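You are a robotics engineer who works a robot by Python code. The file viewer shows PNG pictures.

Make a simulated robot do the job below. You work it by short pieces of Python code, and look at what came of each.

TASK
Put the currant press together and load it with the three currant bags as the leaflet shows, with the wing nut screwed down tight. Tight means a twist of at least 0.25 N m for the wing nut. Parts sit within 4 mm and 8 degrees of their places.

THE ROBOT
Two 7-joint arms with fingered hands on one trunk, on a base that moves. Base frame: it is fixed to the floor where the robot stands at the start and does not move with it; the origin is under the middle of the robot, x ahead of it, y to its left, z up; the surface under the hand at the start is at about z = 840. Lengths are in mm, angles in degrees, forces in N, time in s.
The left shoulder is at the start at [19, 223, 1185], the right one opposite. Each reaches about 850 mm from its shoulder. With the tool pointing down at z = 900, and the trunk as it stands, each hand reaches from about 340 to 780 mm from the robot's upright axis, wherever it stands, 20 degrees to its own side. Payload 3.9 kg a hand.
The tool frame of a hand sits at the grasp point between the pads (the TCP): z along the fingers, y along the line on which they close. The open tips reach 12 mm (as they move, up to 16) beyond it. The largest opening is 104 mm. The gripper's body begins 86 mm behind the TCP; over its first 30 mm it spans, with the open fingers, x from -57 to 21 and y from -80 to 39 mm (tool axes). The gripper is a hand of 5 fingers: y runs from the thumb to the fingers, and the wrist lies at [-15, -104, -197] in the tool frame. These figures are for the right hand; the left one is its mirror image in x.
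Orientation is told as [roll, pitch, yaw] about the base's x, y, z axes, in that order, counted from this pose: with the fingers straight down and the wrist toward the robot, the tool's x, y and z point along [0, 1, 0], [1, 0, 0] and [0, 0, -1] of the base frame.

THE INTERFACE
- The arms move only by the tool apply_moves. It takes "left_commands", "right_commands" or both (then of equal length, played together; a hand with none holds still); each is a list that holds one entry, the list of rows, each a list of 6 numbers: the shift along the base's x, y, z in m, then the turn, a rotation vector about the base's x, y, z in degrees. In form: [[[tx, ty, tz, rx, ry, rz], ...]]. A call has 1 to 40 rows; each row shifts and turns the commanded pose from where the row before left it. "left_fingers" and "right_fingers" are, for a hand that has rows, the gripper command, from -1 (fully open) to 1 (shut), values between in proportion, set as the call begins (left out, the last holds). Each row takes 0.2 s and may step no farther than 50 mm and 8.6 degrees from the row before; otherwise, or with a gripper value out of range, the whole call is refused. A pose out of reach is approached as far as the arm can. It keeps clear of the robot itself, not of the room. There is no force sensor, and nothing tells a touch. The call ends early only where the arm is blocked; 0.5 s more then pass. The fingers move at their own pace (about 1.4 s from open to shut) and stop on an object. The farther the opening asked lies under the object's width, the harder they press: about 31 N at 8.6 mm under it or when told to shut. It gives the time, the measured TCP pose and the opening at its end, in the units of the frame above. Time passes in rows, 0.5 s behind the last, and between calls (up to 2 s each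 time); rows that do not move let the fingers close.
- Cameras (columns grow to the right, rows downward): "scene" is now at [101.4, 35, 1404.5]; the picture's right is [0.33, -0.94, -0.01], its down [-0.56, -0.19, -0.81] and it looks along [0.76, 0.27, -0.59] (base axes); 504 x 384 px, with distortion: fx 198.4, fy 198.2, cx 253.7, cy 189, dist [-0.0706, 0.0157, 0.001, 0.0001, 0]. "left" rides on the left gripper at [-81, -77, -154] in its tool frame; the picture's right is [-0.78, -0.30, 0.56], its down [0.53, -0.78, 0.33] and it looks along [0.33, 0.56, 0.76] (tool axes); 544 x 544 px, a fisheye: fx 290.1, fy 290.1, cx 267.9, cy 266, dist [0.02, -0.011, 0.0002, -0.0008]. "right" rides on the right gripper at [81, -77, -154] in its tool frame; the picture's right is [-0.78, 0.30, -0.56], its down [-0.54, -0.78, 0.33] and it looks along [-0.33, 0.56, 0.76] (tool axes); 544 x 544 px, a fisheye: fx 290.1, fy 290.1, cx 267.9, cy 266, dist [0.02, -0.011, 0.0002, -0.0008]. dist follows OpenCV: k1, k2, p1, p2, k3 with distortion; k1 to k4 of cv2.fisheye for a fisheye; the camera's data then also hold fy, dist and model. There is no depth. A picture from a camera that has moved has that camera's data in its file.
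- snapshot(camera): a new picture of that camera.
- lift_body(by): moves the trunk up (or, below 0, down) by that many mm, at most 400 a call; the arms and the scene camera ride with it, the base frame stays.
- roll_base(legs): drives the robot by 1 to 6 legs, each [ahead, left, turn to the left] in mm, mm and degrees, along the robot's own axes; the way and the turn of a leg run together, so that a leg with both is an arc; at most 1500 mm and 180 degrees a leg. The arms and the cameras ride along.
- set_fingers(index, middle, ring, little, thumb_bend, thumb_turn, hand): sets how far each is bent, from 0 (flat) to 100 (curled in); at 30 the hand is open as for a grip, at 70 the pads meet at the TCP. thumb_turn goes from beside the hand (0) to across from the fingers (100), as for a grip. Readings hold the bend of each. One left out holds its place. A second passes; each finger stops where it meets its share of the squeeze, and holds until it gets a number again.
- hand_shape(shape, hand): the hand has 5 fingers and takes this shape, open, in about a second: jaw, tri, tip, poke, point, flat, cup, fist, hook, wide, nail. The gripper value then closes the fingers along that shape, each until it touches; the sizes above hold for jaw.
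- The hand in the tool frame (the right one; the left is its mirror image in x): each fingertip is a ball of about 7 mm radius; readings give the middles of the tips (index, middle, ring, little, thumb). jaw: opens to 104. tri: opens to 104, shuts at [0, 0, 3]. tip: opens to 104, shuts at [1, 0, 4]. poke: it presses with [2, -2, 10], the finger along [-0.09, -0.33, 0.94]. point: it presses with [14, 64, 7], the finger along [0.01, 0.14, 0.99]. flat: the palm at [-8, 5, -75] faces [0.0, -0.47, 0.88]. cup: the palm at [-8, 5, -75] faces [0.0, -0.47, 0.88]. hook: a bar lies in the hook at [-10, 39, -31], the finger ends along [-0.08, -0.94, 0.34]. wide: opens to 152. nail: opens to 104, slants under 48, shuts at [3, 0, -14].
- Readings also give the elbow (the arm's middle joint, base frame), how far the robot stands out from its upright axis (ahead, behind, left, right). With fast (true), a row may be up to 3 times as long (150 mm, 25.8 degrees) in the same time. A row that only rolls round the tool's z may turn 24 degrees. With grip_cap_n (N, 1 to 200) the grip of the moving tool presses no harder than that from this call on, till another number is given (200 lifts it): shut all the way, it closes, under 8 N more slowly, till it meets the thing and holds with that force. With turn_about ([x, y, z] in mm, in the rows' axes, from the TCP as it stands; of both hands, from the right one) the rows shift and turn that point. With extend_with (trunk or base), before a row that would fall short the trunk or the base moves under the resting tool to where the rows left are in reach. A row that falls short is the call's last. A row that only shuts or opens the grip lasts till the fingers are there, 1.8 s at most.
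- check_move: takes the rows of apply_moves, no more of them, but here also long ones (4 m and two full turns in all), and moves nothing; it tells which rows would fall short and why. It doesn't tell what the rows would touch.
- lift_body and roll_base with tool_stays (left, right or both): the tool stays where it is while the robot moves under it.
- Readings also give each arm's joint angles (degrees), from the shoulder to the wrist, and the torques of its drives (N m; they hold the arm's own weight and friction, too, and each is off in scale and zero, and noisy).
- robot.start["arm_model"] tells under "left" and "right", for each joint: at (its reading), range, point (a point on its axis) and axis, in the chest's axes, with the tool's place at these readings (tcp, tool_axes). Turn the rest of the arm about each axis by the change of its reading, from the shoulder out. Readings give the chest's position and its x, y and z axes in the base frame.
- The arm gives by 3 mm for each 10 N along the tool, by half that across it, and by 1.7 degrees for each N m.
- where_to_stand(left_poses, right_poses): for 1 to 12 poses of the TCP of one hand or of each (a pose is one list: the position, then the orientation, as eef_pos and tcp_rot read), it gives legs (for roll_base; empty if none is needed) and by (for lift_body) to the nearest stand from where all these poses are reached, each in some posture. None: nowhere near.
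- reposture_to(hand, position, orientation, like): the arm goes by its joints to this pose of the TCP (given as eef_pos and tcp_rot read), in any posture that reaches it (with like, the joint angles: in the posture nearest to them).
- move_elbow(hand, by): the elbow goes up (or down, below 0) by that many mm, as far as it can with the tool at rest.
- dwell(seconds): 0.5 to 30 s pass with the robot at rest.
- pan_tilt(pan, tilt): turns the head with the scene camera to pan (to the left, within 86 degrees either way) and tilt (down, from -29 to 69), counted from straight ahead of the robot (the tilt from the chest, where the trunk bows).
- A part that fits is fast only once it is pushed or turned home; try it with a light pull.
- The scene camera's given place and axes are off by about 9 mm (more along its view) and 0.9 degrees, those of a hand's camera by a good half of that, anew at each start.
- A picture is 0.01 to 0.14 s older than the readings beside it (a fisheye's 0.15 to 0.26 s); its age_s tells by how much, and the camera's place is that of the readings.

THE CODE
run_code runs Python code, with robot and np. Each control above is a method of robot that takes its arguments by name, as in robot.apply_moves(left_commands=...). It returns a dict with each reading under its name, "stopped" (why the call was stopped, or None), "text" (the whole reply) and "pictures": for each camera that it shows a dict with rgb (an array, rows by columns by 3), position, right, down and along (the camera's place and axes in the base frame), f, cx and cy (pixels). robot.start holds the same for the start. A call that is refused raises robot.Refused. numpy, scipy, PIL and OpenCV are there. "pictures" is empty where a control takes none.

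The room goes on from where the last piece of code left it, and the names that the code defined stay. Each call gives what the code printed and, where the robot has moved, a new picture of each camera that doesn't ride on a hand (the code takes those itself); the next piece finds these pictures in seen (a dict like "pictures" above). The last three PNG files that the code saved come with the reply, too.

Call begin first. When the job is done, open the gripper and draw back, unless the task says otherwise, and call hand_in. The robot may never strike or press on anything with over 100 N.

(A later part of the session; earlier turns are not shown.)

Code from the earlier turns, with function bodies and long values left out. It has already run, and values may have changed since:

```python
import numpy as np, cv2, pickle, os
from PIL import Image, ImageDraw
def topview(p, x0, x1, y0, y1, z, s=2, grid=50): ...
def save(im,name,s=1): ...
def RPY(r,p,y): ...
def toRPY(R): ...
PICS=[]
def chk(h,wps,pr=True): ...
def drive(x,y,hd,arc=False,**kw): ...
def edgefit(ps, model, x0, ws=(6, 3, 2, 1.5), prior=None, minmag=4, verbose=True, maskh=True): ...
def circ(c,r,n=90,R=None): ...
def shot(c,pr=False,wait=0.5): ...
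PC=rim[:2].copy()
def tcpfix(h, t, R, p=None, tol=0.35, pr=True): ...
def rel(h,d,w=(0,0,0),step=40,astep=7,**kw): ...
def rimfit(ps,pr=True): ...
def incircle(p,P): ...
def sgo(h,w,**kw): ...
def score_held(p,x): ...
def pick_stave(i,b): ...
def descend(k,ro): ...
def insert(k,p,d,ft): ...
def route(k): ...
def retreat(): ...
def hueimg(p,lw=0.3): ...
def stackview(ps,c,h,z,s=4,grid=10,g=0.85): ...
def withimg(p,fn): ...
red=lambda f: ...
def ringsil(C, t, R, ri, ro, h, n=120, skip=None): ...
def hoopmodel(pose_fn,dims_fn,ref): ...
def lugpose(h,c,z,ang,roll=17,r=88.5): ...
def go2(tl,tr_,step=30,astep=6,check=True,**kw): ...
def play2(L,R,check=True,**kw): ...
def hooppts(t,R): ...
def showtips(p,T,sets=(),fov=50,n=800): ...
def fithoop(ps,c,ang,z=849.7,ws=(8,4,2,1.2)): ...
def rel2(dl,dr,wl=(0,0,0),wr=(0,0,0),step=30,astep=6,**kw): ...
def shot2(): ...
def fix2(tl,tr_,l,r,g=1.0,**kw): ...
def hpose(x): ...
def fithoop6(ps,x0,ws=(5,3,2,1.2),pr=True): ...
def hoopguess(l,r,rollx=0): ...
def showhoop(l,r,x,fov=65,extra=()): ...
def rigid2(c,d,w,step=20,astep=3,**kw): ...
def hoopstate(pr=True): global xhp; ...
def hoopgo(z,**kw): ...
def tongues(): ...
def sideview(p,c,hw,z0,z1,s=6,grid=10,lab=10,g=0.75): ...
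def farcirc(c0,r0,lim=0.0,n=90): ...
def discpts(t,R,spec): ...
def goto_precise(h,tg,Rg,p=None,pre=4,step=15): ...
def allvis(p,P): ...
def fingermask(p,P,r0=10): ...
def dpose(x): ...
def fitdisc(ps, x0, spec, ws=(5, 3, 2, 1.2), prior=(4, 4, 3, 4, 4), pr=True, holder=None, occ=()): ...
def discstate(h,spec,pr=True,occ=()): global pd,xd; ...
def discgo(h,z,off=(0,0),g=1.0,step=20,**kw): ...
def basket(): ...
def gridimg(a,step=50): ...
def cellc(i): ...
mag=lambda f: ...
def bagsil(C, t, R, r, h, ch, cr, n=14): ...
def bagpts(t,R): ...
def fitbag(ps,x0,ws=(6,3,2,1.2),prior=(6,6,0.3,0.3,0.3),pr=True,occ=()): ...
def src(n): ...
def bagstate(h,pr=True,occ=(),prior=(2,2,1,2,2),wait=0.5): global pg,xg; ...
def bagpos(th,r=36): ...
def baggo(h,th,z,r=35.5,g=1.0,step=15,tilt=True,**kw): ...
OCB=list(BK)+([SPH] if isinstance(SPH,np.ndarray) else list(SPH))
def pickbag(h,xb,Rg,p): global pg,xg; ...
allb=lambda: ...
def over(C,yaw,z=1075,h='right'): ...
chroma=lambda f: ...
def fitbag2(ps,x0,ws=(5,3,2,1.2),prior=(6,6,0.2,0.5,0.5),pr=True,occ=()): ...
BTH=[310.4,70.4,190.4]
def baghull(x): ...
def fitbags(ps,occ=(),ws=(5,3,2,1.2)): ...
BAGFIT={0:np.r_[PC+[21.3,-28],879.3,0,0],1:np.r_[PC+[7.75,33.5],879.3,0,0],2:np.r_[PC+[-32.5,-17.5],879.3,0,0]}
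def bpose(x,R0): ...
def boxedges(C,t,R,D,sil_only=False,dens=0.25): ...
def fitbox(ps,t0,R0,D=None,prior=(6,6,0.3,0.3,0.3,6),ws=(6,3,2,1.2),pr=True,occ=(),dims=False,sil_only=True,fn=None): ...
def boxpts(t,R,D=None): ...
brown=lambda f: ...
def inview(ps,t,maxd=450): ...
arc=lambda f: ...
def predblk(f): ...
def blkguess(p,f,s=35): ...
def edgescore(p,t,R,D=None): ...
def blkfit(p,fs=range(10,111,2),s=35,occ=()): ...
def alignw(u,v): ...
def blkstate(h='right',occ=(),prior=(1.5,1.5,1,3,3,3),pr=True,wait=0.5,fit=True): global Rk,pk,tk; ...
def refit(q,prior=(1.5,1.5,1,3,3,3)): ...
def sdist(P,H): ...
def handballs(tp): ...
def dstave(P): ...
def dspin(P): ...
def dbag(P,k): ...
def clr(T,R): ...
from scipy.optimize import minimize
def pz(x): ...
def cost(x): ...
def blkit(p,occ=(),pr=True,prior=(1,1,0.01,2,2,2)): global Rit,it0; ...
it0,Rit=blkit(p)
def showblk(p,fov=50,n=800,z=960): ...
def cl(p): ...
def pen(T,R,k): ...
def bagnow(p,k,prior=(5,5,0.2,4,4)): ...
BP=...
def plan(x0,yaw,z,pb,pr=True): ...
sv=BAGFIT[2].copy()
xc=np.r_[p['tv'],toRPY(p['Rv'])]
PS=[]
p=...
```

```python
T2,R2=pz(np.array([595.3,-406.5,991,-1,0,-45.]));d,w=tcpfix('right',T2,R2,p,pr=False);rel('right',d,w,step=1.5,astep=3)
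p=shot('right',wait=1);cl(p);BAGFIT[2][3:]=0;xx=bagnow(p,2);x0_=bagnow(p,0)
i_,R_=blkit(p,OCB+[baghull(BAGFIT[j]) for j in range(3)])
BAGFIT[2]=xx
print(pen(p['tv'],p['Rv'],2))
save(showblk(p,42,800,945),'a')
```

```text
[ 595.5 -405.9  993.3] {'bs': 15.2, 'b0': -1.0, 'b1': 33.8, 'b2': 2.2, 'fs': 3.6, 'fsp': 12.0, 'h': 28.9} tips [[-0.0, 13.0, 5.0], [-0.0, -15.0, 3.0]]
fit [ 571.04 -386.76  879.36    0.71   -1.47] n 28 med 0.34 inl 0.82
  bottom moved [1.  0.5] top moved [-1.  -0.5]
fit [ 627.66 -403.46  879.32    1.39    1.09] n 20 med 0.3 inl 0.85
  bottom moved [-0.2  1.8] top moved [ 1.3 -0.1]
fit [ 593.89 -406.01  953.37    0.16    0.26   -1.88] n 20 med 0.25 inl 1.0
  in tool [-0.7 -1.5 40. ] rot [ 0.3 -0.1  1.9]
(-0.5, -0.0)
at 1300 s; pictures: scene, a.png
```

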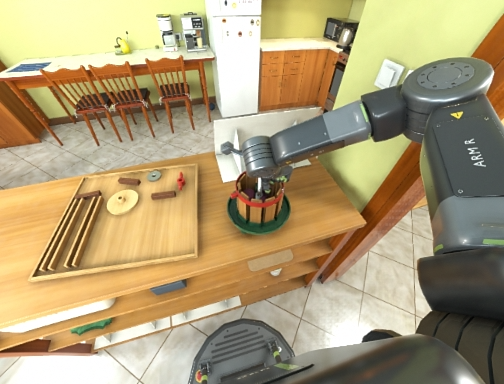

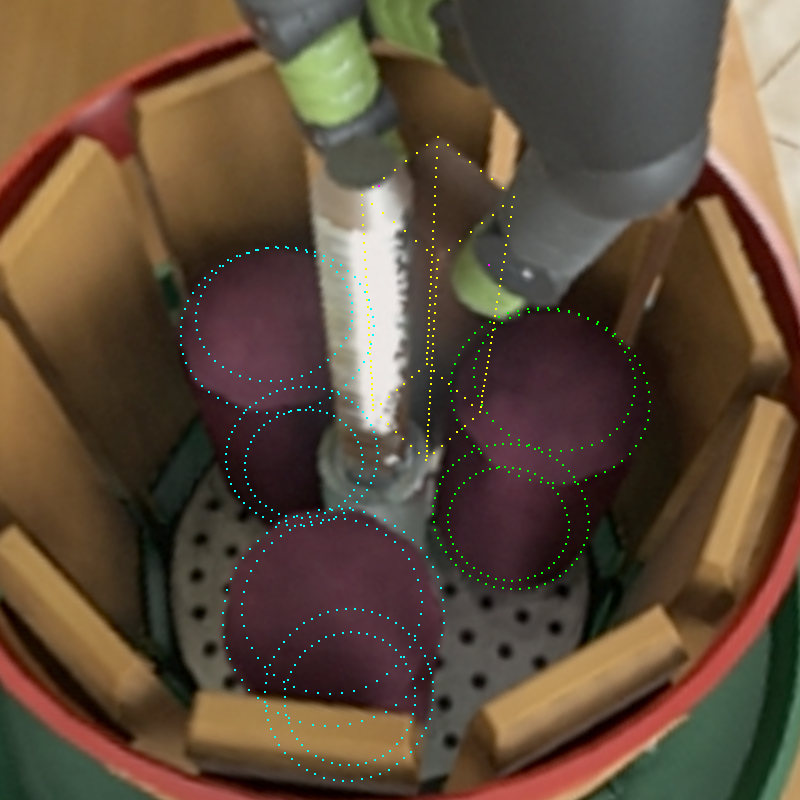

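```python
BAGFIT[0]=np.r_[628.4,-404.6,879.3,0,0]
xc=np.r_[p['tv'],toRPY(p['Rv'])]
for yb in(-387,-382):
    BAGFIT[2]=np.r_[569.5,yb,879.3,0,0]
    for yaw,z in((-38,980),(-45,984),(-45,979),(-52,984),(-52,979)):
        x=plan(xc,yaw,z,-1.0)
BAGFIT[2]=np.r_[570,-387.2,879.3,0,0]
```

```text
[ 594.9 -404.   980.    -0.5   -0.4  -38. ] cost 0.1 {'bs': 17.8, 'b0': 0.1, 'b2': -1.0, 'bsp': 8.0, 'fs': 2.0, 'fsp': 11.1, 'h': 15.6} (-1.0, -0.0)
[ 595.  -404.2  984.    -0.7   -0.5  -45. ] cost 0.1 {'bs': 17.3, 'b0': -0.5, 'b2': -1.3, 'bsp': 6.8, 'fs': 2.0, 'fsp': 11.1, 'h': 19.6} (-1.0, -1.3)
[ 594.7 -403.   979.    -1.3   -0.9  -45. ] cost 0.2 {'bs': 17.6, 'b0': -0.7, 'b2': -2.2, 'bsp': 6.2, 'fs': 2.0, 'fsp': 9.1, 'h': 14.4} (-1.0, -2.2)
[ 595.2 -403.5  984.    -1.7   -0.9  -52. ] cost 0.3 {'bs': 16.7, 'b0': -1.0, 'b2': -2.6, 'bsp': 4.8, 'fs': 2.0, 'fsp': 7.9, 'h': 19.4} (-1.0, -2.6)
[ 596.3 -401.5  979.    -3.    -0.1  -52. ] cost 1.3 {'bs': 16.8, 'b0': -1.0, 'b2': -3.5, 'bsp': 2.5, 'fs': 2.0, 'fsp': 5.1, 'h': 14.1} (-1.2, -3.5)
[ 593.3 -404.2  980.     0.4    0.6  -38. ] cost 0.1 {'bs': 17.9, 'b0': 2.7, 'b2': -1.0, 'bsp': 9.2, 'fs': 2.0, 'fsp': 11.9, 'h': 15.6} (-1.0, 0.9)
[ 593.6 -404.   984.     0.6    0.5  -45. ] cost 0.1 {'bs': 18.1, 'b0': 2.0, 'b2': -1.0, 'bsp': 7.6, 'fs': 2.1, 'fsp': 11.6, 'h': 19.6} (-1.0, 1.5)
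[ 593.3 -402.7  979.    -0.     0.1  -45. ] cost 0.1 {'bs': 19.4, 'b0': 2.1, 'b2': -1.0, 'bsp': 7.0, 'fs': 2.0, 'fsp': 9.8, 'h': 14.7} (-1.0, 0.6)
[ 594.7 -402.7  984.     0.1    0.2  -52. ] cost 0.1 {'bs': 19.7, 'b0': 0.8, 'b2': -1.0, 'bsp': 4.6, 'fs': 2.0, 'fsp': 7.5, 'h': 19.7} (-1.0, -0.6)
[ 593.6 -401.7  979.    -0.7   -0.4  -52. ] cost 0.2 {'bs': 19.7, 'b0': 1.2, 'b2': -1.4, 'bsp': 4.7, 'fs': 2.0, 'fsp': 8.1, 'h': 14.6} (-1.0, -1.4)
at 1300 s; pictures: none, as the robot has not moved
```

```python
PS=[]
for x in([595,-404.3,985,-0.7,-0.5,-46],[594.7,-402.9,979.8,-1,-0.7,-47],[593.4,-402.0,979.8,0,0,-50]):
    T2,R2=pz(np.array(x,float));d,w=tcpfix('right',T2,R2,p,pr=False);rel('right',d*[0.9,0.9,1],w,step=2,astep=1)
    p=shot('right');cl(p);print(pen(p['tv'],p['Rv'],2));xx=bagnow(p,2);PS.append(p)
    i_,R_=blkit(p,OCB+[baghull(BAGFIT[j]) for j in range(3)],pr=False)
save(Image.fromarray(np.hstack([np.array(showblk(q,42,600,945)) for q in PS])),'a')
```

```text
[ 594.8 -403.7  984.6] {'bs': 17.6, 'b0': -0.3, 'b1': 31.7, 'b2': -2.4, 'fs': 2.4, 'fsp': 11.1, 'h': 20.2} tips [[-0.0, 13.0, 5.0], [-0.0, -15.0, 3.0]]
(-1.9, -2.4)
fit [ 570.74 -386.74  879.3    -1.14   -2.81] n 24 med 0.27 inl 0.88
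  bottom moved [0.7 0.5] top moved [-3.1  2. ]
  in tool [-1.1 -1.4 40. ] rot [ 0.8 -0.5  1.1]
[ 594.3 -404.   980.3] {'bs': 17.1, 'b0': 0.1, 'b1': 32.0, 'b2': -2.6, 'fs': 0.7, 'fsp': 10.3, 'h': 15.9} tips [[-0.0, 13.0, 5.0], [-0.0, -15.0, 3.0]]
(-2.0, -2.6)
fit [ 570.44 -387.22  879.3    -1.44   -2.95] n 20 med 0.3 inl 0.95
  bottom moved [ 0.4 -0. ] top moved [-3.6  1.9]
  in tool [-0.8 -1.6 40. ] rot [-0.3  0.1 -0.1]
[ 593.6 -402.1  979. ] {'bs': 20.0, 'b0': 1.8, 'b1': 29.9, 'b2': -6.2, 'fs': 1.4, 'fsp': 8.7, 'h': 14.7} tips [[-0.0, 13.0, 5.0], [-0.0, -15.0, 3.0]]
(-6.2, -5.9)
fit [ 569.56 -383.45  879.3    -0.55   -3.05] n 24 med 0.29 inl 0.79
  bottom moved [-0.4  3.7] top moved [-4.6  4.5]
  in tool [-1.9 -1.2 39.9] rot [ 2.3 -1.8  0. ]
at 1305 s; pictures: scene, a.png
```

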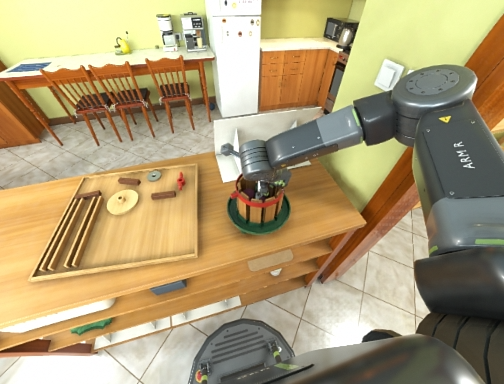

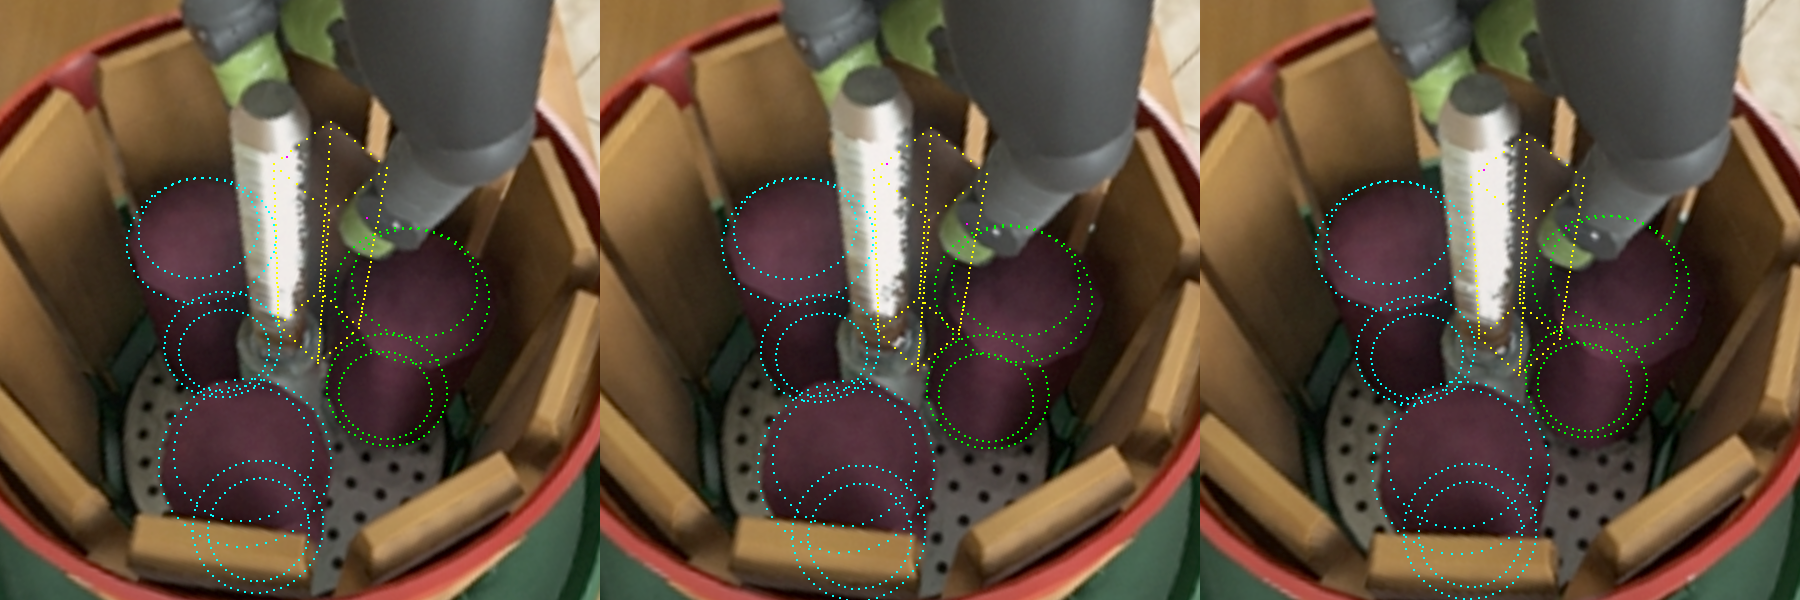

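```python
rel('right',[0,0,0],[0.5,0,0])
p=shot('right');cl(p);xx=bagnow(p,2)
BAGFIT[2]=np.r_[xx[:3],0,0]
T2,R2=pz(np.array([594.8,-405.5,985,-1.2,-0.3,-45.]));d,w=tcpfix('right',T2,R2,p,pr=False);rel('right',d,w,step=1.5,astep=1)
p=shot('right',wait=1);cl(p);xx=bagnow(p,2)
BAGFIT[2]=np.r_[xx[:3],0,0]
T2,R2=pz(np.array([593.5,-410,1010,-1,0,-45.]));d,w=tcpfix('right',T2,R2,p,pr=False);rel('right',d,w,step=5)
p=shot('right');cl(p)
rel('right',[0,0,125],step=15)
p=shot('right');i_,R_=blkit(p)
TB=[]
for C,yaw in((PC+[-15,0],-45),(PC+[10,20],-90)):
    w=[over(C,yaw,1135)]
    if chk('right',w):
        sgo('right',w,step=25,astep=5);TB.append(shot('right',pr=True))
fitbags(TB)
ims=[np.array(topview(q,PC[0]-70,PC[0]+70,PC[1]-70,PC[1]+70,957,s=4,grid=500)) for q in TB]
save(Image.fromarray(np.hstack(ims)),'a')
```

```text
[ 594.5 -403.2  979.4] {'bs': 19.0, 'b0': 0.7, 'b1': 30.2, 'b2': -5.2, 'fs': -0.1, 'fsp': 8.3, 'h': 15.0} tips [[-0.0, 13.0, 5.0], [-0.0, -15.0, 3.0]]
fit [ 570.   -384.09  879.3     0.6    -2.71] n 22 med 0.31 inl 0.91
  bottom moved [-0.   3.1] top moved [-3.7  2.3]
[ 593.6 -403.9  985.9] {'bs': 16.5, 'b0': 1.3, 'b1': 32.6, 'b2': -0.4, 'fs': 3.1, 'fsp': 12.3, 'h': 21.4} tips [[-0.0, 13.0, 5.0], [0.0, -16.0, 3.0]]
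fit [ 569.02 -382.86  879.32    1.83   -1.22] n 26 med 0.33 inl 0.88
  bottom moved [-1.   1.2] top moved [-2.6 -1.3]
[ 593.1 -411.3 1009. ] {'bs': 9.8, 'b0': 3.2, 'b1': 39.8, 'b2': 5.6, 'fs': 3.2, 'fsp': 17.8, 'h': 44.5} tips [[-0.0, 13.0, 5.0], [0.0, -15.0, 4.0]]
fit [ 591.2  -412.22 1094.65   -0.59    0.21   -0.79] n 61 med 0.24 inl 0.82
  in tool [-1.2 -1.5 40. ] rot [-0.3 -0.6  0.8]
loc n 107 near 0 [ 0.06  0.04  0.04 -0.01  0.04  0.16] tcp [ 589.05 -486.94 1133.  ] [ -0.16  -0.22 -44.74]
loc n 92 near 2 [-0.16 -0.04  0.11  0.04  0.02 -0.06] tcp [ 536.66 -432.14 1135.68] [ -0.11   0.05 -90.24]
fit [ 628.05 -404.    879.31   -0.38   -0.4 ] n 59 med 0.34 inl 0.83
  bag 0 r 35.1 th 307.8 off [-1.5 -0.7]
fit [ 613.64 -340.31  879.39    0.18    0.21] n 64 med 0.29 inl 0.84
  bag 1 r 36.3 th 77.7 off [-4.2  2. ]
fit [ 568.76 -383.88  879.31    0.09    0.07] n 57 med 0.27 inl 0.89
  bag 2 r 38.2 th 192.2 off [-2.4 -1.7]
at 1318 s; pictures: scene, a.png
```

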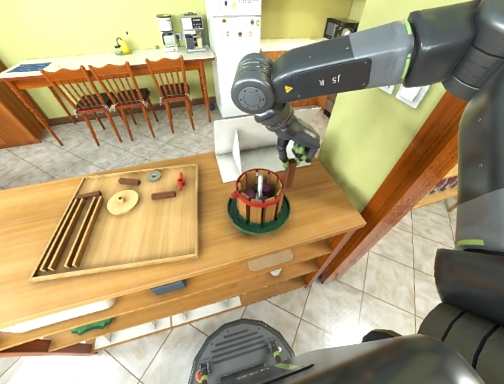

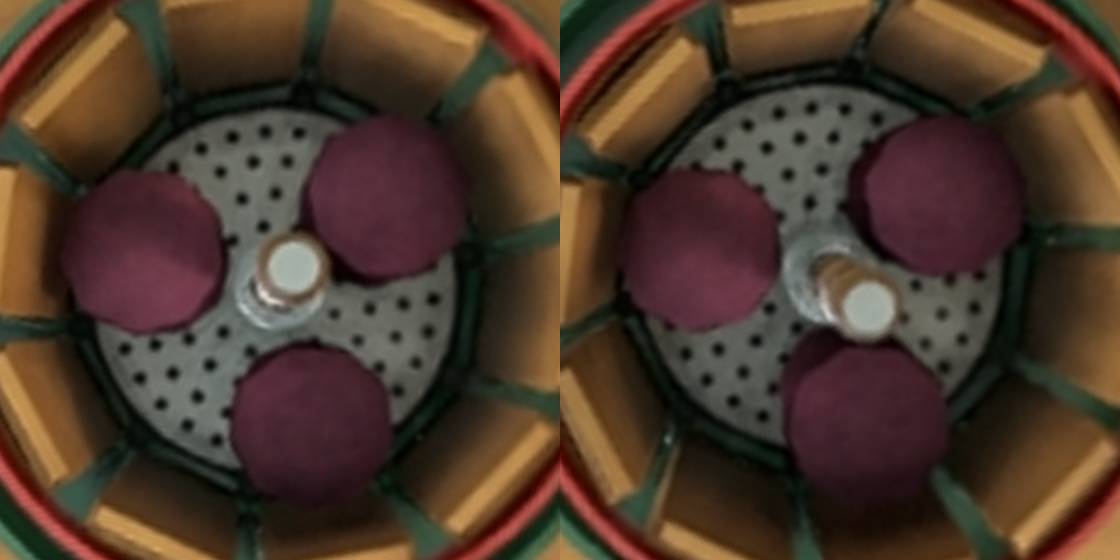

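```python
chroma=lambda f:(f[...,0]+f[...,2]-2*f[...,1])*1.5
fitbags(TB)
for k in range(3):BAGFIT[k][3:]=0
def plan2(x0,yaw,z,pb,k,pr=True,mg=None):
    mg=mg or dict(bs=2,b0=1.5,b1=1.5,b2=1.5,bsp=2,fs=2.2,fsp=4.5);mg={a:b for a,b in mg.items() if a!='b%d'%k}
    def c2(v):
        T,R=pz(np.r_[v[:2],z,v[2:],yaw]);c=clr(T,R)
        B=T+(it0+BP@Rit.T)@R.T;d=dbag(B,k);b=d[B[:,2]<B[:,2].min()+4].min();t_=d[(B[:,2]>945)&(B[:,2]<956)].min()
        return sum(20*max(0,mg[a]-c[a])**2 for a in mg)+0.05*(v[2]**2+v[3]**2)+2*(b-pb)**2+2*max(0,b+0.5-t_)**2+0.01*((v[:2]-x0[:2])**2).sum()
    v0=np.r_[x0[:2],x0[3:5]];r=minimize(c2,v0,method='Nelder-Mead',options=dict(maxiter=400,initial_simplex=v0+np.vstack([np.zeros(4),2*np.eye(4)])))
    x=np.r_[r.x[:2],z,r.x[2:],yaw];T,R=pz(x)
    B=T+(it0+BP@Rit.T)@R.T;B=B[B[:,2]<B[:,2].min()+5];j=dbag(B,k).argmin();n=BAGFIT[k][:2]-B[j,:2]
    if pr:print(x,'cost %.1f'%r.fun,{k:float(round(v,1)) for k,v in clr(T,R).items()},pen(T,R,k),'n %.0f'%np.degrees(np.arctan2(n[1],n[0])))
    return x
for yaw in(-165,-175,-185):
    for z in(990,981):
        for pb in(2,-4.5):plan2(np.array([582,-346,0,0,0,0.]),yaw,z,pb,1)
```

```text
fit [ 627.64 -403.42  879.29   -0.48   -0.45] n 65 med 0.32 inl 0.88
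  bag 0 r 34.3 th 307.9 off [-1.9 -0. ]
fit [ 613.58 -340.03  879.36    0.57    0.24] n 71 med 0.31 inl 0.87
  bag 1 r 36.2 th 77.7 off [-4.2  1.9]
fit [ 568.97 -383.43  879.29    0.05    0.23] n 61 med 0.35 inl 0.87
  bag 2 r 37.7 th 191.6 off [-2.  -1.2]
[ 584.1 -354.9  990.     5.2    2.5 -165. ] cost 4.4 {'bs': 11.4, 'b0': 33.6, 'b1': 1.2, 'b2': 1.5, 'bsp': 5.0, 'fs': 2.2, 'fsp': 4.5, 'h': 25.0} (1.6, 1.2) n 13
[ 587.8 -350.9  990.     0.8    0.3 -165. ] cost 0.6 {'bs': 16.8, 'b0': 33.0, 'b1': -4.5, 'b2': 4.8, 'bsp': 7.8, 'fs': 2.2, 'fsp': 12.8, 'h': 25.6} (-4.5, -4.1) n 18
[ 586.2 -350.3  981.     5.     4.6 -165. ] cost 7.1 {'bs': 7.2, 'b0': 35.7, 'b1': -0.5, 'b2': 5.5, 'bsp': 8.4, 'fs': 2.0, 'fsp': 7.3, 'h': 15.7} (1.5, 0.7) n 17
[ 589.8 -349.9  981.     1.5    2.  -165. ] cost 1.1 {'bs': 14.8, 'b0': 33.1, 'b1': -5.3, 'b2': 6.5, 'bsp': 8.2, 'fs': 2.2, 'fsp': 10.5, 'h': 16.2} (-4.5, -4.1) n 10
[ 586.5 -354.5  990.     2.6    3.6 -175. ] cost 26.2 {'bs': 14.0, 'b0': 31.0, 'b1': -2.1, 'b2': 1.4, 'bsp': 3.0, 'fs': 2.1, 'fsp': 4.5, 'h': 24.9} (0.6, -2.1) n -2
[ 589.1 -352.2  990.     5.8    1.9 -175. ] cost 5.6 {'bs': 10.3, 'b0': 32.0, 'b1': -5.5, 'b2': 6.7, 'bsp': 4.0, 'fs': 2.1, 'fsp': 4.5, 'h': 25.0} (-5.0, -5.5) n 3
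[ 588.5 -354.7  981.     2.1    4.5 -175. ] cost 50.9 {'bs': 15.2, 'b0': 29.1, 'b1': -4.0, 'b2': 1.4, 'bsp': 1.9, 'fs': 2.0, 'fsp': 4.5, 'h': 15.8} (-0.1, -4.0) n 1
[ 590.  -354.4  981.     0.4    2.2 -175. ] cost 15.9 {'bs': 19.4, 'b0': 27.6, 'b1': -6.6, 'b2': 1.5, 'bsp': 2.0, 'fs': 1.8, 'fsp': 6.0, 'h': 16.3} (-4.7, -6.6) n 9
[ 588.7 -353.5  990.     1.4    5.8 -185. ] cost 57.4 {'bs': 13.9, 'b0': 30.0, 'b1': -4.3, 'b2': 2.7, 'bsp': 1.9, 'fs': 1.9, 'fsp': 4.4, 'h': 24.9} (-0.1, -4.3) n 6
[ 590.2 -352.9  990.     1.2    3.  -185. ] cost 18.0 {'bs': 16.3, 'b0': 28.8, 'b1': -7.7, 'b2': 4.3, 'bsp': 1.9, 'fs': 2.0, 'fsp': 4.5, 'h': 25.1} (-5.6, -7.7) n 7
[ 590.8 -352.6  981.     2.8    6.8 -185. ] cost 110.5 {'bs': 11.6, 'b0': 29.1, 'b1': -6.9, 'b2': 4.8, 'bsp': 1.7, 'fs': 1.8, 'fsp': 5.0, 'h': 15.7} (-0.9, -6.9) n -2
[ 592.7 -352.1  981.     1.8    4.4 -185. ] cost 44.2 {'bs': 15.0, 'b0': 28.1, 'b1': -9.9, 'b2': 6.1, 'bsp': 1.8, 'fs': 2.0, 'fsp': 5.7, 'h': 15.9} (-6.4, -9.9) n 1
at 1318 s; pictures: none, as the robot has not moved
```

```python
BAGFIT[1]=np.r_[613.5,-340.8,879.3,0,0];BAGFIT[2]=np.r_[569.6,-383.5,879.3,0,0]
for yaw,z,pb in((-172,1006,2),(-172,1000,2),(-172,996,0),(-172,990,-2.5),(-172,986,-4.5),(-180,1006,2),(-180,1000,0),(-180,995,-4.5),(-100,1000,2),(-100,992,0),(-100,985,-4.5),(-110,990,2),(-110,982,-4.5)):
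    plan2(np.array([580,-342,0,0,0,0.]),yaw,z,pb,1)
```

```text
[ 582.  -349.9 1006.     1.7    1.5 -172. ] cost 1.5 {'bs': 10.7, 'b0': 37.2, 'b1': 1.9, 'b2': 4.5, 'bsp': 9.7, 'fs': 2.2, 'fsp': 10.7, 'h': 41.3} (1.9, 2.2) n 8
[ 583.5 -354.1 1000.     4.7    2.4 -172. ] cost 5.6 {'bs': 10.6, 'b0': 34.5, 'b1': 1.0, 'b2': 2.7, 'bsp': 5.1, 'fs': 2.2, 'fsp': 4.5, 'h': 34.9} (1.6, 1.0) n 8
[ 585.  -353.8  996.     4.9    2.1 -172. ] cost 4.8 {'bs': 11.0, 'b0': 33.4, 'b1': -0.7, 'b2': 3.3, 'bsp': 4.6, 'fs': 2.2, 'fsp': 4.5, 'h': 31.0} (-0.4, -0.7) n 7
[ 588.1 -350.4  990.     0.4    2.4 -172. ] cost 9.1 {'bs': 15.1, 'b0': 32.5, 'b1': -3.8, 'b2': 4.0, 'bsp': 6.8, 'fs': 1.9, 'fsp': 11.2, 'h': 25.3} (-2.6, -3.8) n 9
[ 589.1 -353.1  986.     4.8    1.8 -172. ] cost 5.3 {'bs': 12.7, 'b0': 30.9, 'b1': -5.3, 'b2': 4.7, 'bsp': 3.6, 'fs': 2.2, 'fsp': 4.5, 'h': 21.0} (-4.9, -5.3) n 7
[ 583.3 -350.  1006.     5.6    2.6 -180. ] cost 5.7 {'bs': 5.2, 'b0': 38.2, 'b1': 0.9, 'b2': 8.7, 'bsp': 7.9, 'fs': 2.2, 'fsp': 4.9, 'h': 40.8} (1.6, 0.9) n -2
[ 585.7 -354.  1000.     1.4    2.7 -180. ] cost 12.3 {'bs': 15.1, 'b0': 31.2, 'b1': -2.4, 'b2': 1.5, 'bsp': 3.5, 'fs': 2.1, 'fsp': 4.5, 'h': 35.1} (-0.8, -2.4) n 2
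[ 587.5 -353.9  995.     0.8    1.4 -180. ] cost 6.3 {'bs': 17.6, 'b0': 29.4, 'b1': -5.3, 'b2': 2.0, 'bsp': 2.7, 'fs': 2.0, 'fsp': 4.7, 'h': 30.4} (-4.5, -5.3) n 6
[ 579.2 -356.  1000.     1.1   -0.4 -100. ] cost 2.1 {'bs': 13.8, 'b0': 35.1, 'b1': 2.0, 'b2': 1.5, 'bsp': 10.2, 'fs': 2.2, 'fsp': 15.6, 'h': 35.6} (2.0, 2.3) n 10
[ 581.  -356.9  992.     4.3   -0.3 -100. ] cost 3.2 {'bs': 11.2, 'b0': 34.2, 'b1': -0.0, 'b2': 2.8, 'bsp': 8.1, 'fs': 2.2, 'fsp': 13.8, 'h': 27.3} (-0.0, 0.5) n -0
[ 586.5 -357.4  985.     3.     0.2 -100. ] cost 3.3 {'bs': 15.6, 'b0': 29.6, 'b1': -4.5, 'b2': 1.5, 'bsp': 3.1, 'fs': 2.2, 'fsp': 8.3, 'h': 20.3} (-4.5, -4.1) n 9
[ 578.7 -356.6  990.     2.3    0.2 -110. ] cost 2.5 {'bs': 12.3, 'b0': 36.1, 'b1': 1.9, 'b2': 1.5, 'bsp': 11.6, 'fs': 2.2, 'fsp': 19.1, 'h': 25.4} (1.9, 2.3) n 12
[ 584.4 -354.4  982.     3.5   -0.  -110. ] cost 2.4 {'bs': 11.6, 'b0': 33.5, 'b1': -4.5, 'b2': 6.3, 'bsp': 7.4, 'fs': 2.2, 'fsp': 10.9, 'h': 17.2} (-4.5, -3.9) n 3
at 1318 s; pictures: none, as the robot has not moved
```

```python
sgo('right',[(np.array([530,-400,1150.]),RPY(0,0,-95)),(np.array([530,-330,1150.]),RPY(0,0,-95))],step=25)
drive(132,-150,0)
XP=np.array([582.,-349.9,1006,1.7,1.5,-172]);TP,RP=pz(XP)
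w=[(np.array([540,-320,1150.]),RPY(0,0,-134)),(TP+[-8,5,140],RPY(0,0,-165)),(TP+[0,0,110],RP)]
print(chk('right',w+[(TP-[0,0,30],RP)]))
sgo('right',w,step=20,astep=5)
p=shot('right');it0,Rit=blkit(p)
d,w=tcpfix('right',TP+[0,0,48],RP,p);rel('right',d,w,step=15)
p=shot('right');i_,R_=blkit(p,OCB);cl(p)
save(showblk(p,z=990),'a')
```

```text
base [ 130.5 -145.4    0. ] stop None
True
fit [ 583.7  -351.39 1074.29    0.09    0.32   -2.76] n 65 med 0.22 inl 0.97
  in tool [ 0.2 -2.  39.9] rot [-0.2 -0.2  2.8]
fix [ -0.61   2.52 -60.24] [ 0.38  0.26 -0.36]
fit [ 581.57 -348.7  1014.89    0.25    0.14    1.36] n 49 med 0.22 inl 0.94
  in tool [-0.7 -2.2 40. ] rot [-0.2 -0.2 -1.4]
[ 580.6 -351.  1054.8] {'bs': 10.9, 'b0': 39.8, 'b1': 11.7, 'b2': 12.5, 'fs': 41.7, 'fsp': 16.1, 'h': 90.0} tips [[-0.0, 13.0, 5.0], [0.0, -16.0, 3.0]]
at 1328 s; pictures: scene, a.png
```

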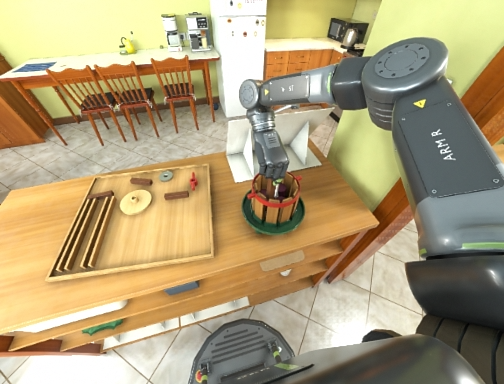

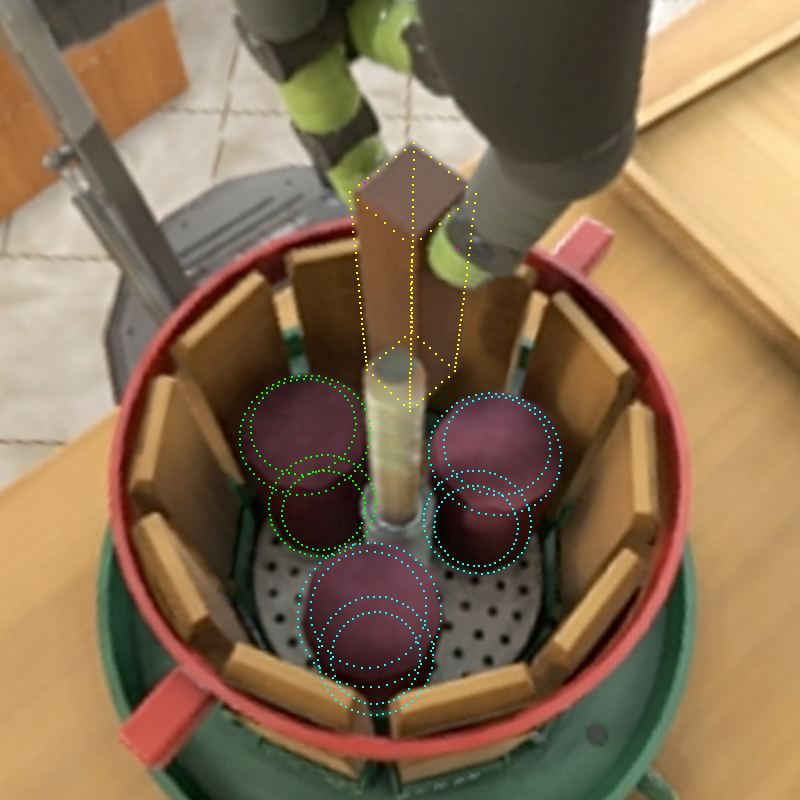

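```python
it0=(it0+i_)/2
PS=[]
for x in([581.7,-350.2,1030,1.7,1.5,-172],[582,-350.2,1007,1.7,1.5,-172],[584.5,-352.3,998,3.5,2,-171],[587.3,-351.8,991,1.8,2.2,-170]):
    T2,R2=pz(np.array(x,float));d,w=tcpfix('right',T2,R2,p,pr=False);rel('right',d*[0.85,0.85,1],w*0.9,step=8 if x[2]>1005 else 2.5,astep=1)
    p=shot('right');cl(p);print(pen(p['tv'],p['Rv'],1));xx=bagnow(p,1);PS.append(p)
i_,R_=blkit(p,OCB+[baghull(BAGFIT[j]) for j in range(3)],pr=False)
save(Image.fromarray(np.hstack([np.array(showblk(q,42,600,945)) for q in PS[1:]])),'a')
```

```text
[ 581.7 -349.7 1030.5] {'bs': 10.0, 'b0': 38.2, 'b1': 2.0, 'b2': 5.7, 'fs': 17.3, 'fsp': 11.8, 'h': 65.7} tips [[-0.0, 13.0, 5.0], [0.0, -16.0, 3.0]]
(2.0, 2.7)
fit [ 613.61 -347.95  879.31   -8.45   -0.46] n 21 med 0.27 inl 0.9
  bottom moved [ 0.1 -7.1] top moved [-0.5  4.3]
[ 582.1 -350.3 1006.9] {'bs': 10.8, 'b0': 36.4, 'b1': 1.3, 'b2': 4.4, 'fs': 2.5, 'fsp': 10.3, 'h': 42.0} tips [[-0.0, 13.0, 5.0], [0.0, -16.0, 3.0]]
(1.7, 1.3)
fit [ 612.87 -344.53  879.3    -4.81    0.52] n 16 med 0.25 inl 1.0
  bottom moved [-0.6 -3.7] top moved [0.1 2.8]
[ 584.1 -351.6  998.8] {'bs': 11.0, 'b0': 34.5, 'b1': -0.4, 'b2': 4.1, 'fs': 1.4, 'fsp': 8.0, 'h': 33.8} tips [[-0.0, 13.0, 5.0], [0.0, -16.0, 3.0]]
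(0.2, -0.4)
fit [ 615.75 -342.7   879.31   -3.73   -2.68] n 14 med 0.24 inl 0.93
  bottom moved [ 2.2 -1.9] top moved [-1.4  3.2]
[ 586.2 -352.7  990.1] {'bs': 14.8, 'b0': 31.6, 'b1': -2.9, 'b2': 2.5, 'fs': 1.6, 'fsp': 7.8, 'h': 25.2} tips [[-0.0, 13.0, 4.0], [1.0, -15.0, 3.0]]
(-1.6, -2.9)
fit [ 613.79 -344.41  879.3    -4.19    1.36] n 5 med 0.07 inl 1.0
  bottom moved [ 0.3 -3.6] top moved [2.1 2.1]
  in tool [ 0.2 -2.2 39.9] rot [0.4 1.4 0.3]
at 1335 s; pictures: scene, a.png
```

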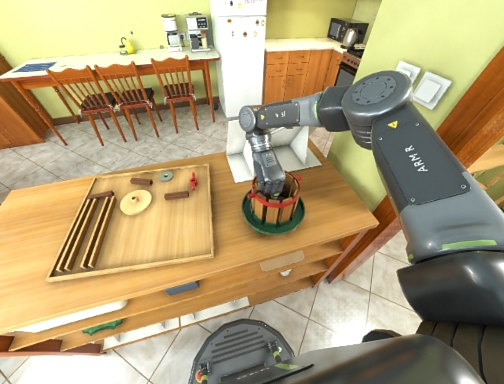

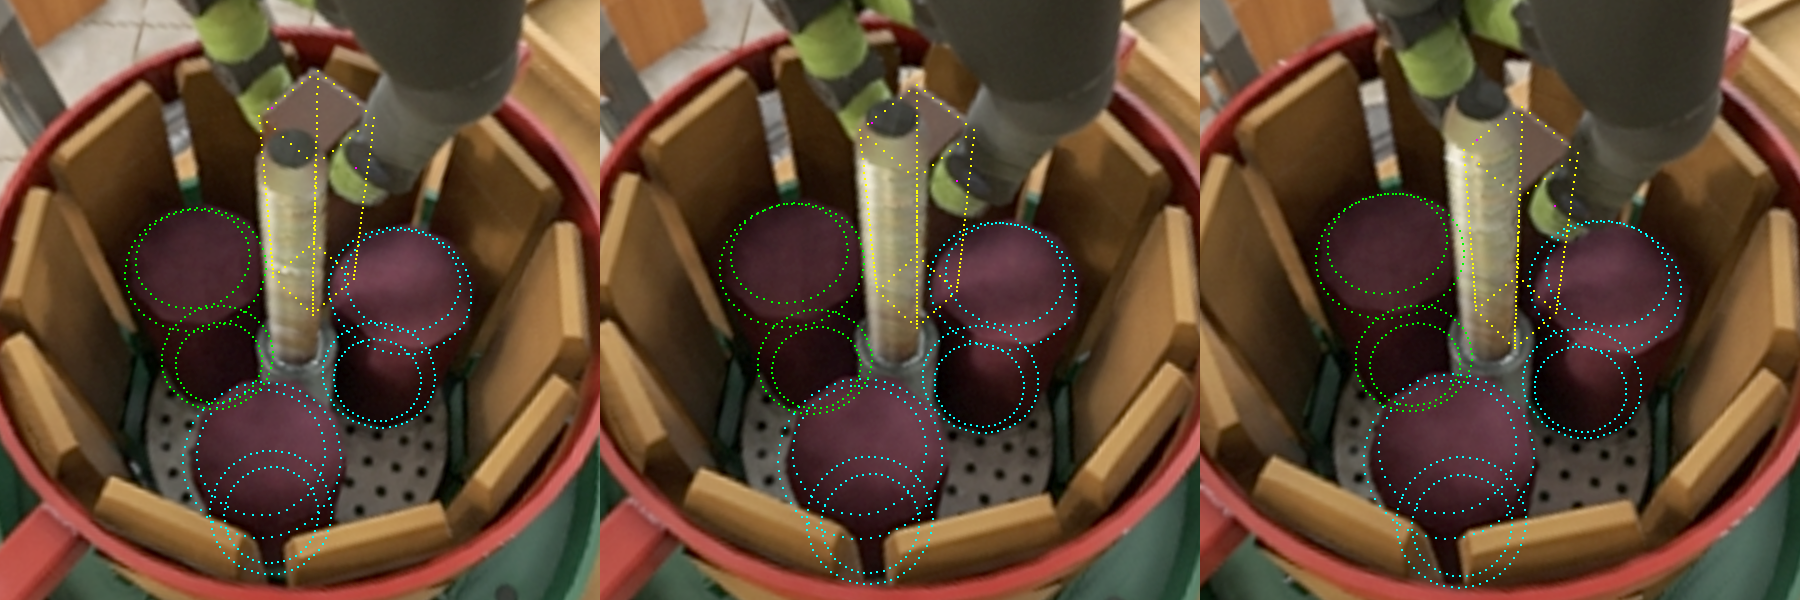

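```python
x=plan2(np.r_[p['tv'],0,0,0],-170,986,-5.3,1)
PS=[]
T2,R2=pz(x);d,w=tcpfix('right',T2,R2,p,pr=True);rel('right',d*0.85,w*0.85,step=1.5,astep=0.7)
p=shot('right');cl(p);print(pen(p['tv'],p['Rv'],1));PS.append(p)
i_,R_=blkit(p,OCB+[baghull(BAGFIT[j]) for j in range(3)],pr=False)
sv=BAGFIT[1].copy();BAGFIT[1]=np.r_[bagpos(70.4,35.5),879.3,0,0];print('to target',pen(p['tv'],p['Rv'],1))
a_=np.array(showblk(p,42,700,945));BAGFIT[1]=sv
save(Image.fromarray(np.hstack([np.array(showblk(p,42,700,945)),a_])),'a')
```

```text
[ 588.6 -354.2  986.     3.9    0.8 -170. ] cost 2.6 {'bs': 15.2, 'b0': 29.3, 'b1': -6.0, 'b2': 3.4, 'bsp': 2.3, 'fs': 2.2, 'fsp': 4.5, 'h': 21.2} (-5.7, -6.0) n 6
fix [ 2.37 -1.44 -4.08] [ 2.08 -1.05  0.09]
[ 588.8 -355.3  986.8] {'bs': 16.7, 'b0': 28.3, 'b1': -6.1, 'b2': 2.4, 'fs': 2.9, 'fsp': 4.4, 'h': 22.0} tips [[-0.0, 13.0, 4.0], [1.0, -15.0, 3.0]]
(-5.4, -6.1)
  in tool [ 0.6 -1.6 39.9] rot [-1.2  1.8  0.7]
to target (-1.1, -1.6)
at 1336 s; pictures: scene, a.png
```

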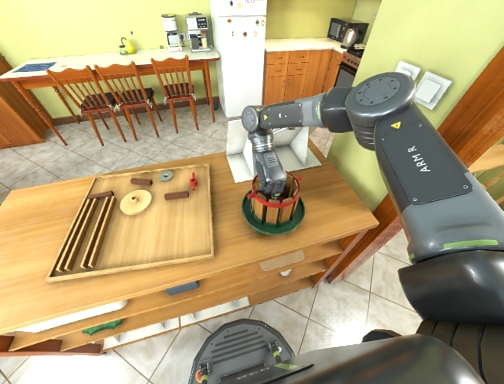

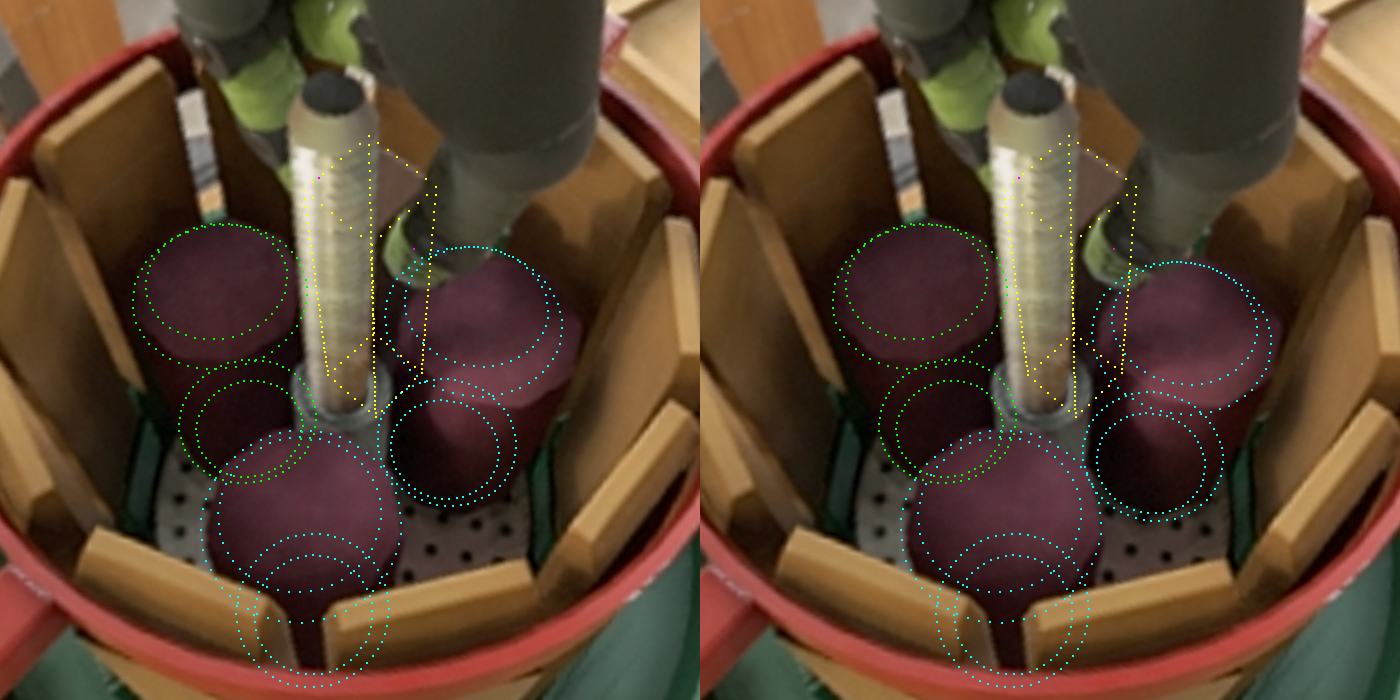

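```python
BAGFIT[1]=np.r_[bagpos(70.4,36.5),879.3,0,0]
T2,R2=pz(np.array([583.5,-350.5,1006,1.7,1.5,-168.]));d,w=tcpfix('right',T2,R2,p,pr=False)
rel('right',d*[0.5,0.5,0.15],w*0.6,step=1.5,astep=1);rel('right',d*[0.5,0.5,0.85],w*0.4,step=5)
p=shot('right');cl(p)
rel('right',[0,0,140],step=15)
p=shot('right');i_,R_=blkit(p)
sgo('right',[(np.array([560,-340,1150.]),RPY(0,0,-140))],step=25,astep=5)
TB=[]
for C,yaw in((PC+[10,25],-125),(PC+[-25,-5],-90),(PC+[15,-20],-50)):
    w=[over(C,yaw,1145)]
    if chk('right',w):
        sgo('right',w,step=25,astep=5);TB.append(shot('right',pr=True))
fitbags(TB)
def topb(q):
    im=topview(q,PC[0]-70,PC[0]+70,PC[1]-70,PC[1]+70,955.5,s=4,grid=500);d=ImageDraw.Draw(im)
    for t_ in BTH:
        c=bagpos(t_,35.5)-PC
        for a in np.radians(np.arange(0,360,10)):
            u,v=280-4*(c[1]+20.4*np.sin(a)),280-4*(c[0]+20.4*np.cos(a));d.ellipse([u-1,v-1,u+1,v+1],fill=(0,255,0))
    return np.array(im)
save(Image.fromarray(np.hstack([topb(q) for q in TB])),'a')
```

```text
[ 584.3 -349.2 1006.1] {'bs': 10.7, 'b0': 36.6, 'b1': 3.8, 'b2': 5.9, 'fs': 3.2, 'fsp': 13.7, 'h': 41.2} tips [[-0.0, 13.0, 4.0], [-0.0, -16.0, 2.0]]
fit [ 582.82 -345.4  1105.36   -0.46   -1.35    1.26] n 64 med 0.27 inl 0.89
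  in tool [-0.6 -2.  40. ] rot [ 1.2  0.8 -1.3]
loc n 197 near 0 [ 0.23  0.19 -0.02  0.06 -0.02  0.07] tcp [ 504.33 -366.36 1144.2 ] [  -0.04    0.14 -124.9 ]
loc n 108 near 2 [-0.09 -0.03  0.02 -0.01  0.03  0.04] tcp [ 500.17 -458.74 1145.38] [ -0.16  -0.09 -90.19]
loc n 114 near 2 [ 0.05 -0.01  0.07 -0.    0.03  0.16] tcp [ 608.54 -506.47 1145.36] [  0.03   0.14 -49.42]
fit [ 626.97 -403.42  879.25   -0.64   -0.25] n 105 med 0.28 inl 0.92
  bag 0 r 33.9 th 307.5 off [-2.4  0.1]
fit [ 615.85 -339.76  879.3     0.41   -0.18] n 104 med 0.27 inl 0.92
  bag 1 r 37.0 th 75.0 off [-2.4  2.3]
fit [ 568.3  -383.06  879.28    0.24    0.27] n 92 med 0.28 inl 0.92
  bag 2 r 38.3 th 191.1 off [-2.6 -1. ]
at 1352 s; pictures: scene, a.png
```

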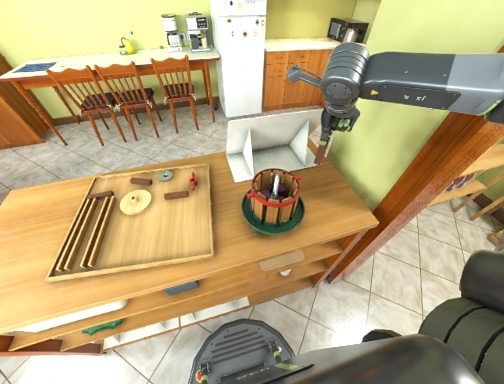

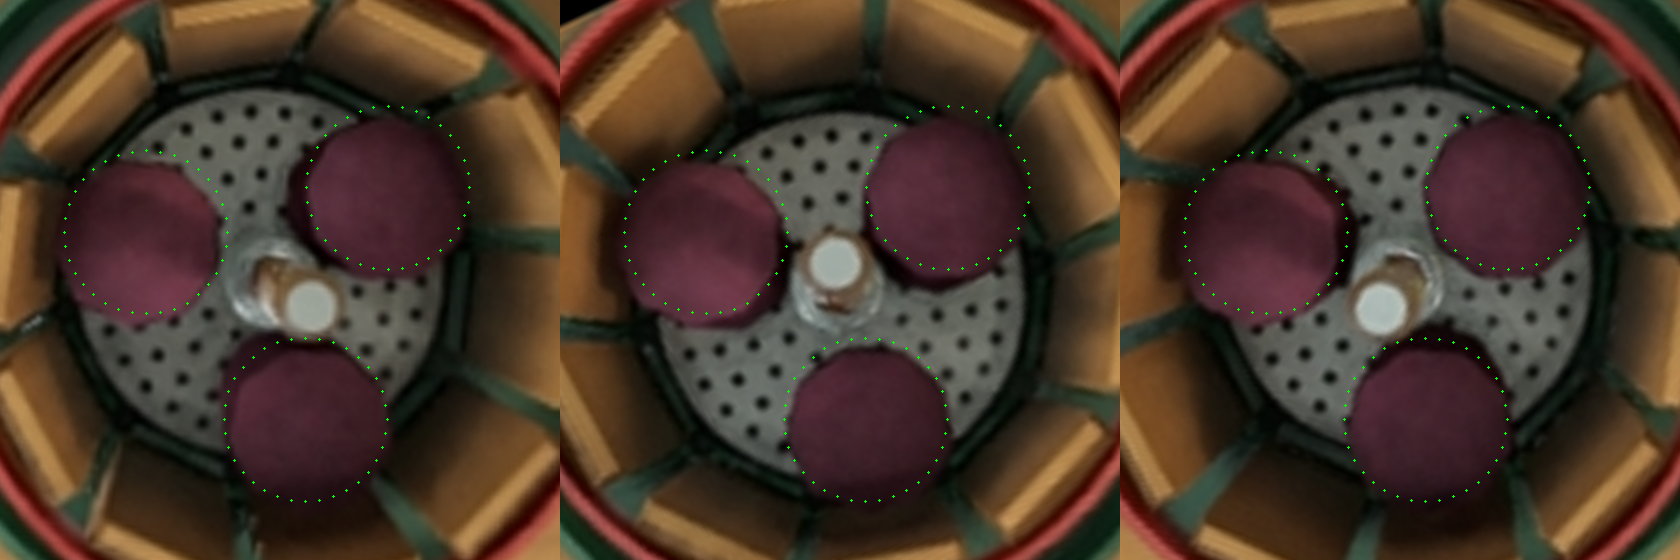

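```python
def fitcirc(ps,c,z,r,fn=None,prior=(3,3,1,1),ws=(3,2,1.2),n=40):
    qs=ps if fn is None else [withimg(p,fn) for p in ps]
    return edgefit(qs,lambda x,p:circ([x[0],x[1],x[2]],x[3],n),np.r_[c,z,r],ws=ws,prior=prior,maskh=False)
for ps in (TB,[TB[0]],[TB[1]],[TB[2]]):
    x=fitcirc(ps,PC,1043,4.5,prior=(3,3,0.3,0.5),ws=(1.5,1.2))
    x=fitcirc(ps,PC,997.7,76.5,fn=red,prior=(3,3,0.3,0.5),n=120,ws=(2,1.2))
for q in TB:print(q['position'])
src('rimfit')
```

```text
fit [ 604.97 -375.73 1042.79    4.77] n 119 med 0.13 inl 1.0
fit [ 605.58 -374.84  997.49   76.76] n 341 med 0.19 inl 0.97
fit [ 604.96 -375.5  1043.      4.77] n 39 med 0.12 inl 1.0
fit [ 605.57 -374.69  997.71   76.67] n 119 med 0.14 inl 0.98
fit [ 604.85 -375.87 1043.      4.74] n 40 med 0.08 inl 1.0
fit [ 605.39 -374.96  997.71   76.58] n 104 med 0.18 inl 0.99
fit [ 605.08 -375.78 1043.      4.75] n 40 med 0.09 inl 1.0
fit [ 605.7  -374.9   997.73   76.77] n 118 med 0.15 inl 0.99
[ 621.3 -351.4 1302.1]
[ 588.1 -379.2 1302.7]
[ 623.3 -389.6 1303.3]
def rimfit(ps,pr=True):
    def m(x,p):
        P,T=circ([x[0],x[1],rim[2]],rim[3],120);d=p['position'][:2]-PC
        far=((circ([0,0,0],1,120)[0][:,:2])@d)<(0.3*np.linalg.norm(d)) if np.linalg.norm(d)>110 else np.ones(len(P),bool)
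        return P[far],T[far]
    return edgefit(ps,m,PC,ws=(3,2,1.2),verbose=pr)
at 1352 s; pictures: none, as the robot has not moved
```

```python
allp=[q for q in (PICS if isinstance(PICS,list) else PICS.values()) if q.get('fused')]
S=np.r_[PC,1043]
for q in allp:
    d=q['position']-S
    if d[2]>90 and np.hypot(*d[:2])<0.6*d[2] and d[2]<300 and fingermask(q,S[None])[0] and incircle(q,S[None])[0] and q['id']%2==0:
        try:
            qs=[q];x=edgefit(qs,lambda x,p:circ([x[0],x[1],1043],4.75,40),PC+[-0.5,0],ws=(2,1.2),prior=(3,3),maskh=False,verbose=False)
            r=rimfit([q],pr=False)
            print(q['id'],q['cam'],d.round(0),'spindle',(x-PC).round(2),'rim',(r-PC).round(2))
        except Exception as e: pass
```

```text
30 right [-90.  48. 234.] spindle [-0.5 -0.1] rim [ 0.  -0.2]
106 right [ 59. -69. 232.] spindle [-0.1  0.1] rim [-0.2  0.3]
112 right [ 62. -62. 227.] spindle [-0.   0.3] rim [-0.4  0.6]
124 right [ 88.  38. 224.] spindle [-0.1  0.5] rim [-0.6  0.2]
136 right [ 29.  89. 211.] spindle [-0.2  0.2] rim [-0.2 -0.2]
166 right [-18.  78. 229.] spindle [-0.2 -0.3] rim [-0.1 -0.4]
178 right [-64.  63. 227.] spindle [-0.9  0. ] rim [-0.5 -0.3]
190 right [-85.  21. 230.] spindle [-0.7  0.3] rim [-0.2  0.3]
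214 right [-48. -80. 227.] spindle [-0.5 -0.1] rim [-0.1  0.6]
232 right [ 14. -85. 228.] spindle [-0.1 -0. ] rim [-0.3  0.4]
242 right [ 32.   0. 200.] spindle [-1.2  0.7] rim [-1.2  0.5]
266 left [-87.  33. 214.] spindle [ 0.8 -1. ] rim [ 1.1 -1.3]
268 left [-95.  35. 204.] spindle [ 0.4 -0.4] rim [ 0.9 -0.7]
298 right [-34. 113. 251.] spindle [0.6 0.8] rim [-0.2  1.4]
300 right [-41. 113. 214.] spindle [-1.5  1. ] rim [ 0.8 -1.7]
306 right [-31.  36. 194.] spindle [-0.7  0.3] rim [-0.4  0.2]
318 right [-94. -10. 220.] spindle [-0.3  0.4] rim [-0.   0.6]
326 right [-96.  -9. 200.] spindle [-0.2  0.5] rim [0.4 0.6]
334 right [ 54. -72. 203.] spindle [0.3 0.1] rim [0.3 0.1]
350 right [ 37.  83. 195.] spindle [-0.3  0.7] rim [-0.4  0.2]
358 right [  4.   1. 191.] spindle [-0.1 -0.8] rim [-0.8 -0.2]
360 right [  9.  33. 189.] spindle [-0.5 -0.5] rim [-0.1 -0.5]
408 right [-12.   8. 247.] spindle [-0.7 -0.6] rim [-0.5 -0.5]
410 right [ 71. -55. 225.] spindle [0.7 0.5] rim [0.6 0.7]
418 right [ 76. -47. 255.] spindle [0.  0.7] rim [-0.1  0.5]
420 right [-18.  -3. 260.] spindle [-1.3  0. ] rim [-0.8  0.2]
at 1352 s; pictures: none, as the robot has not moved
```

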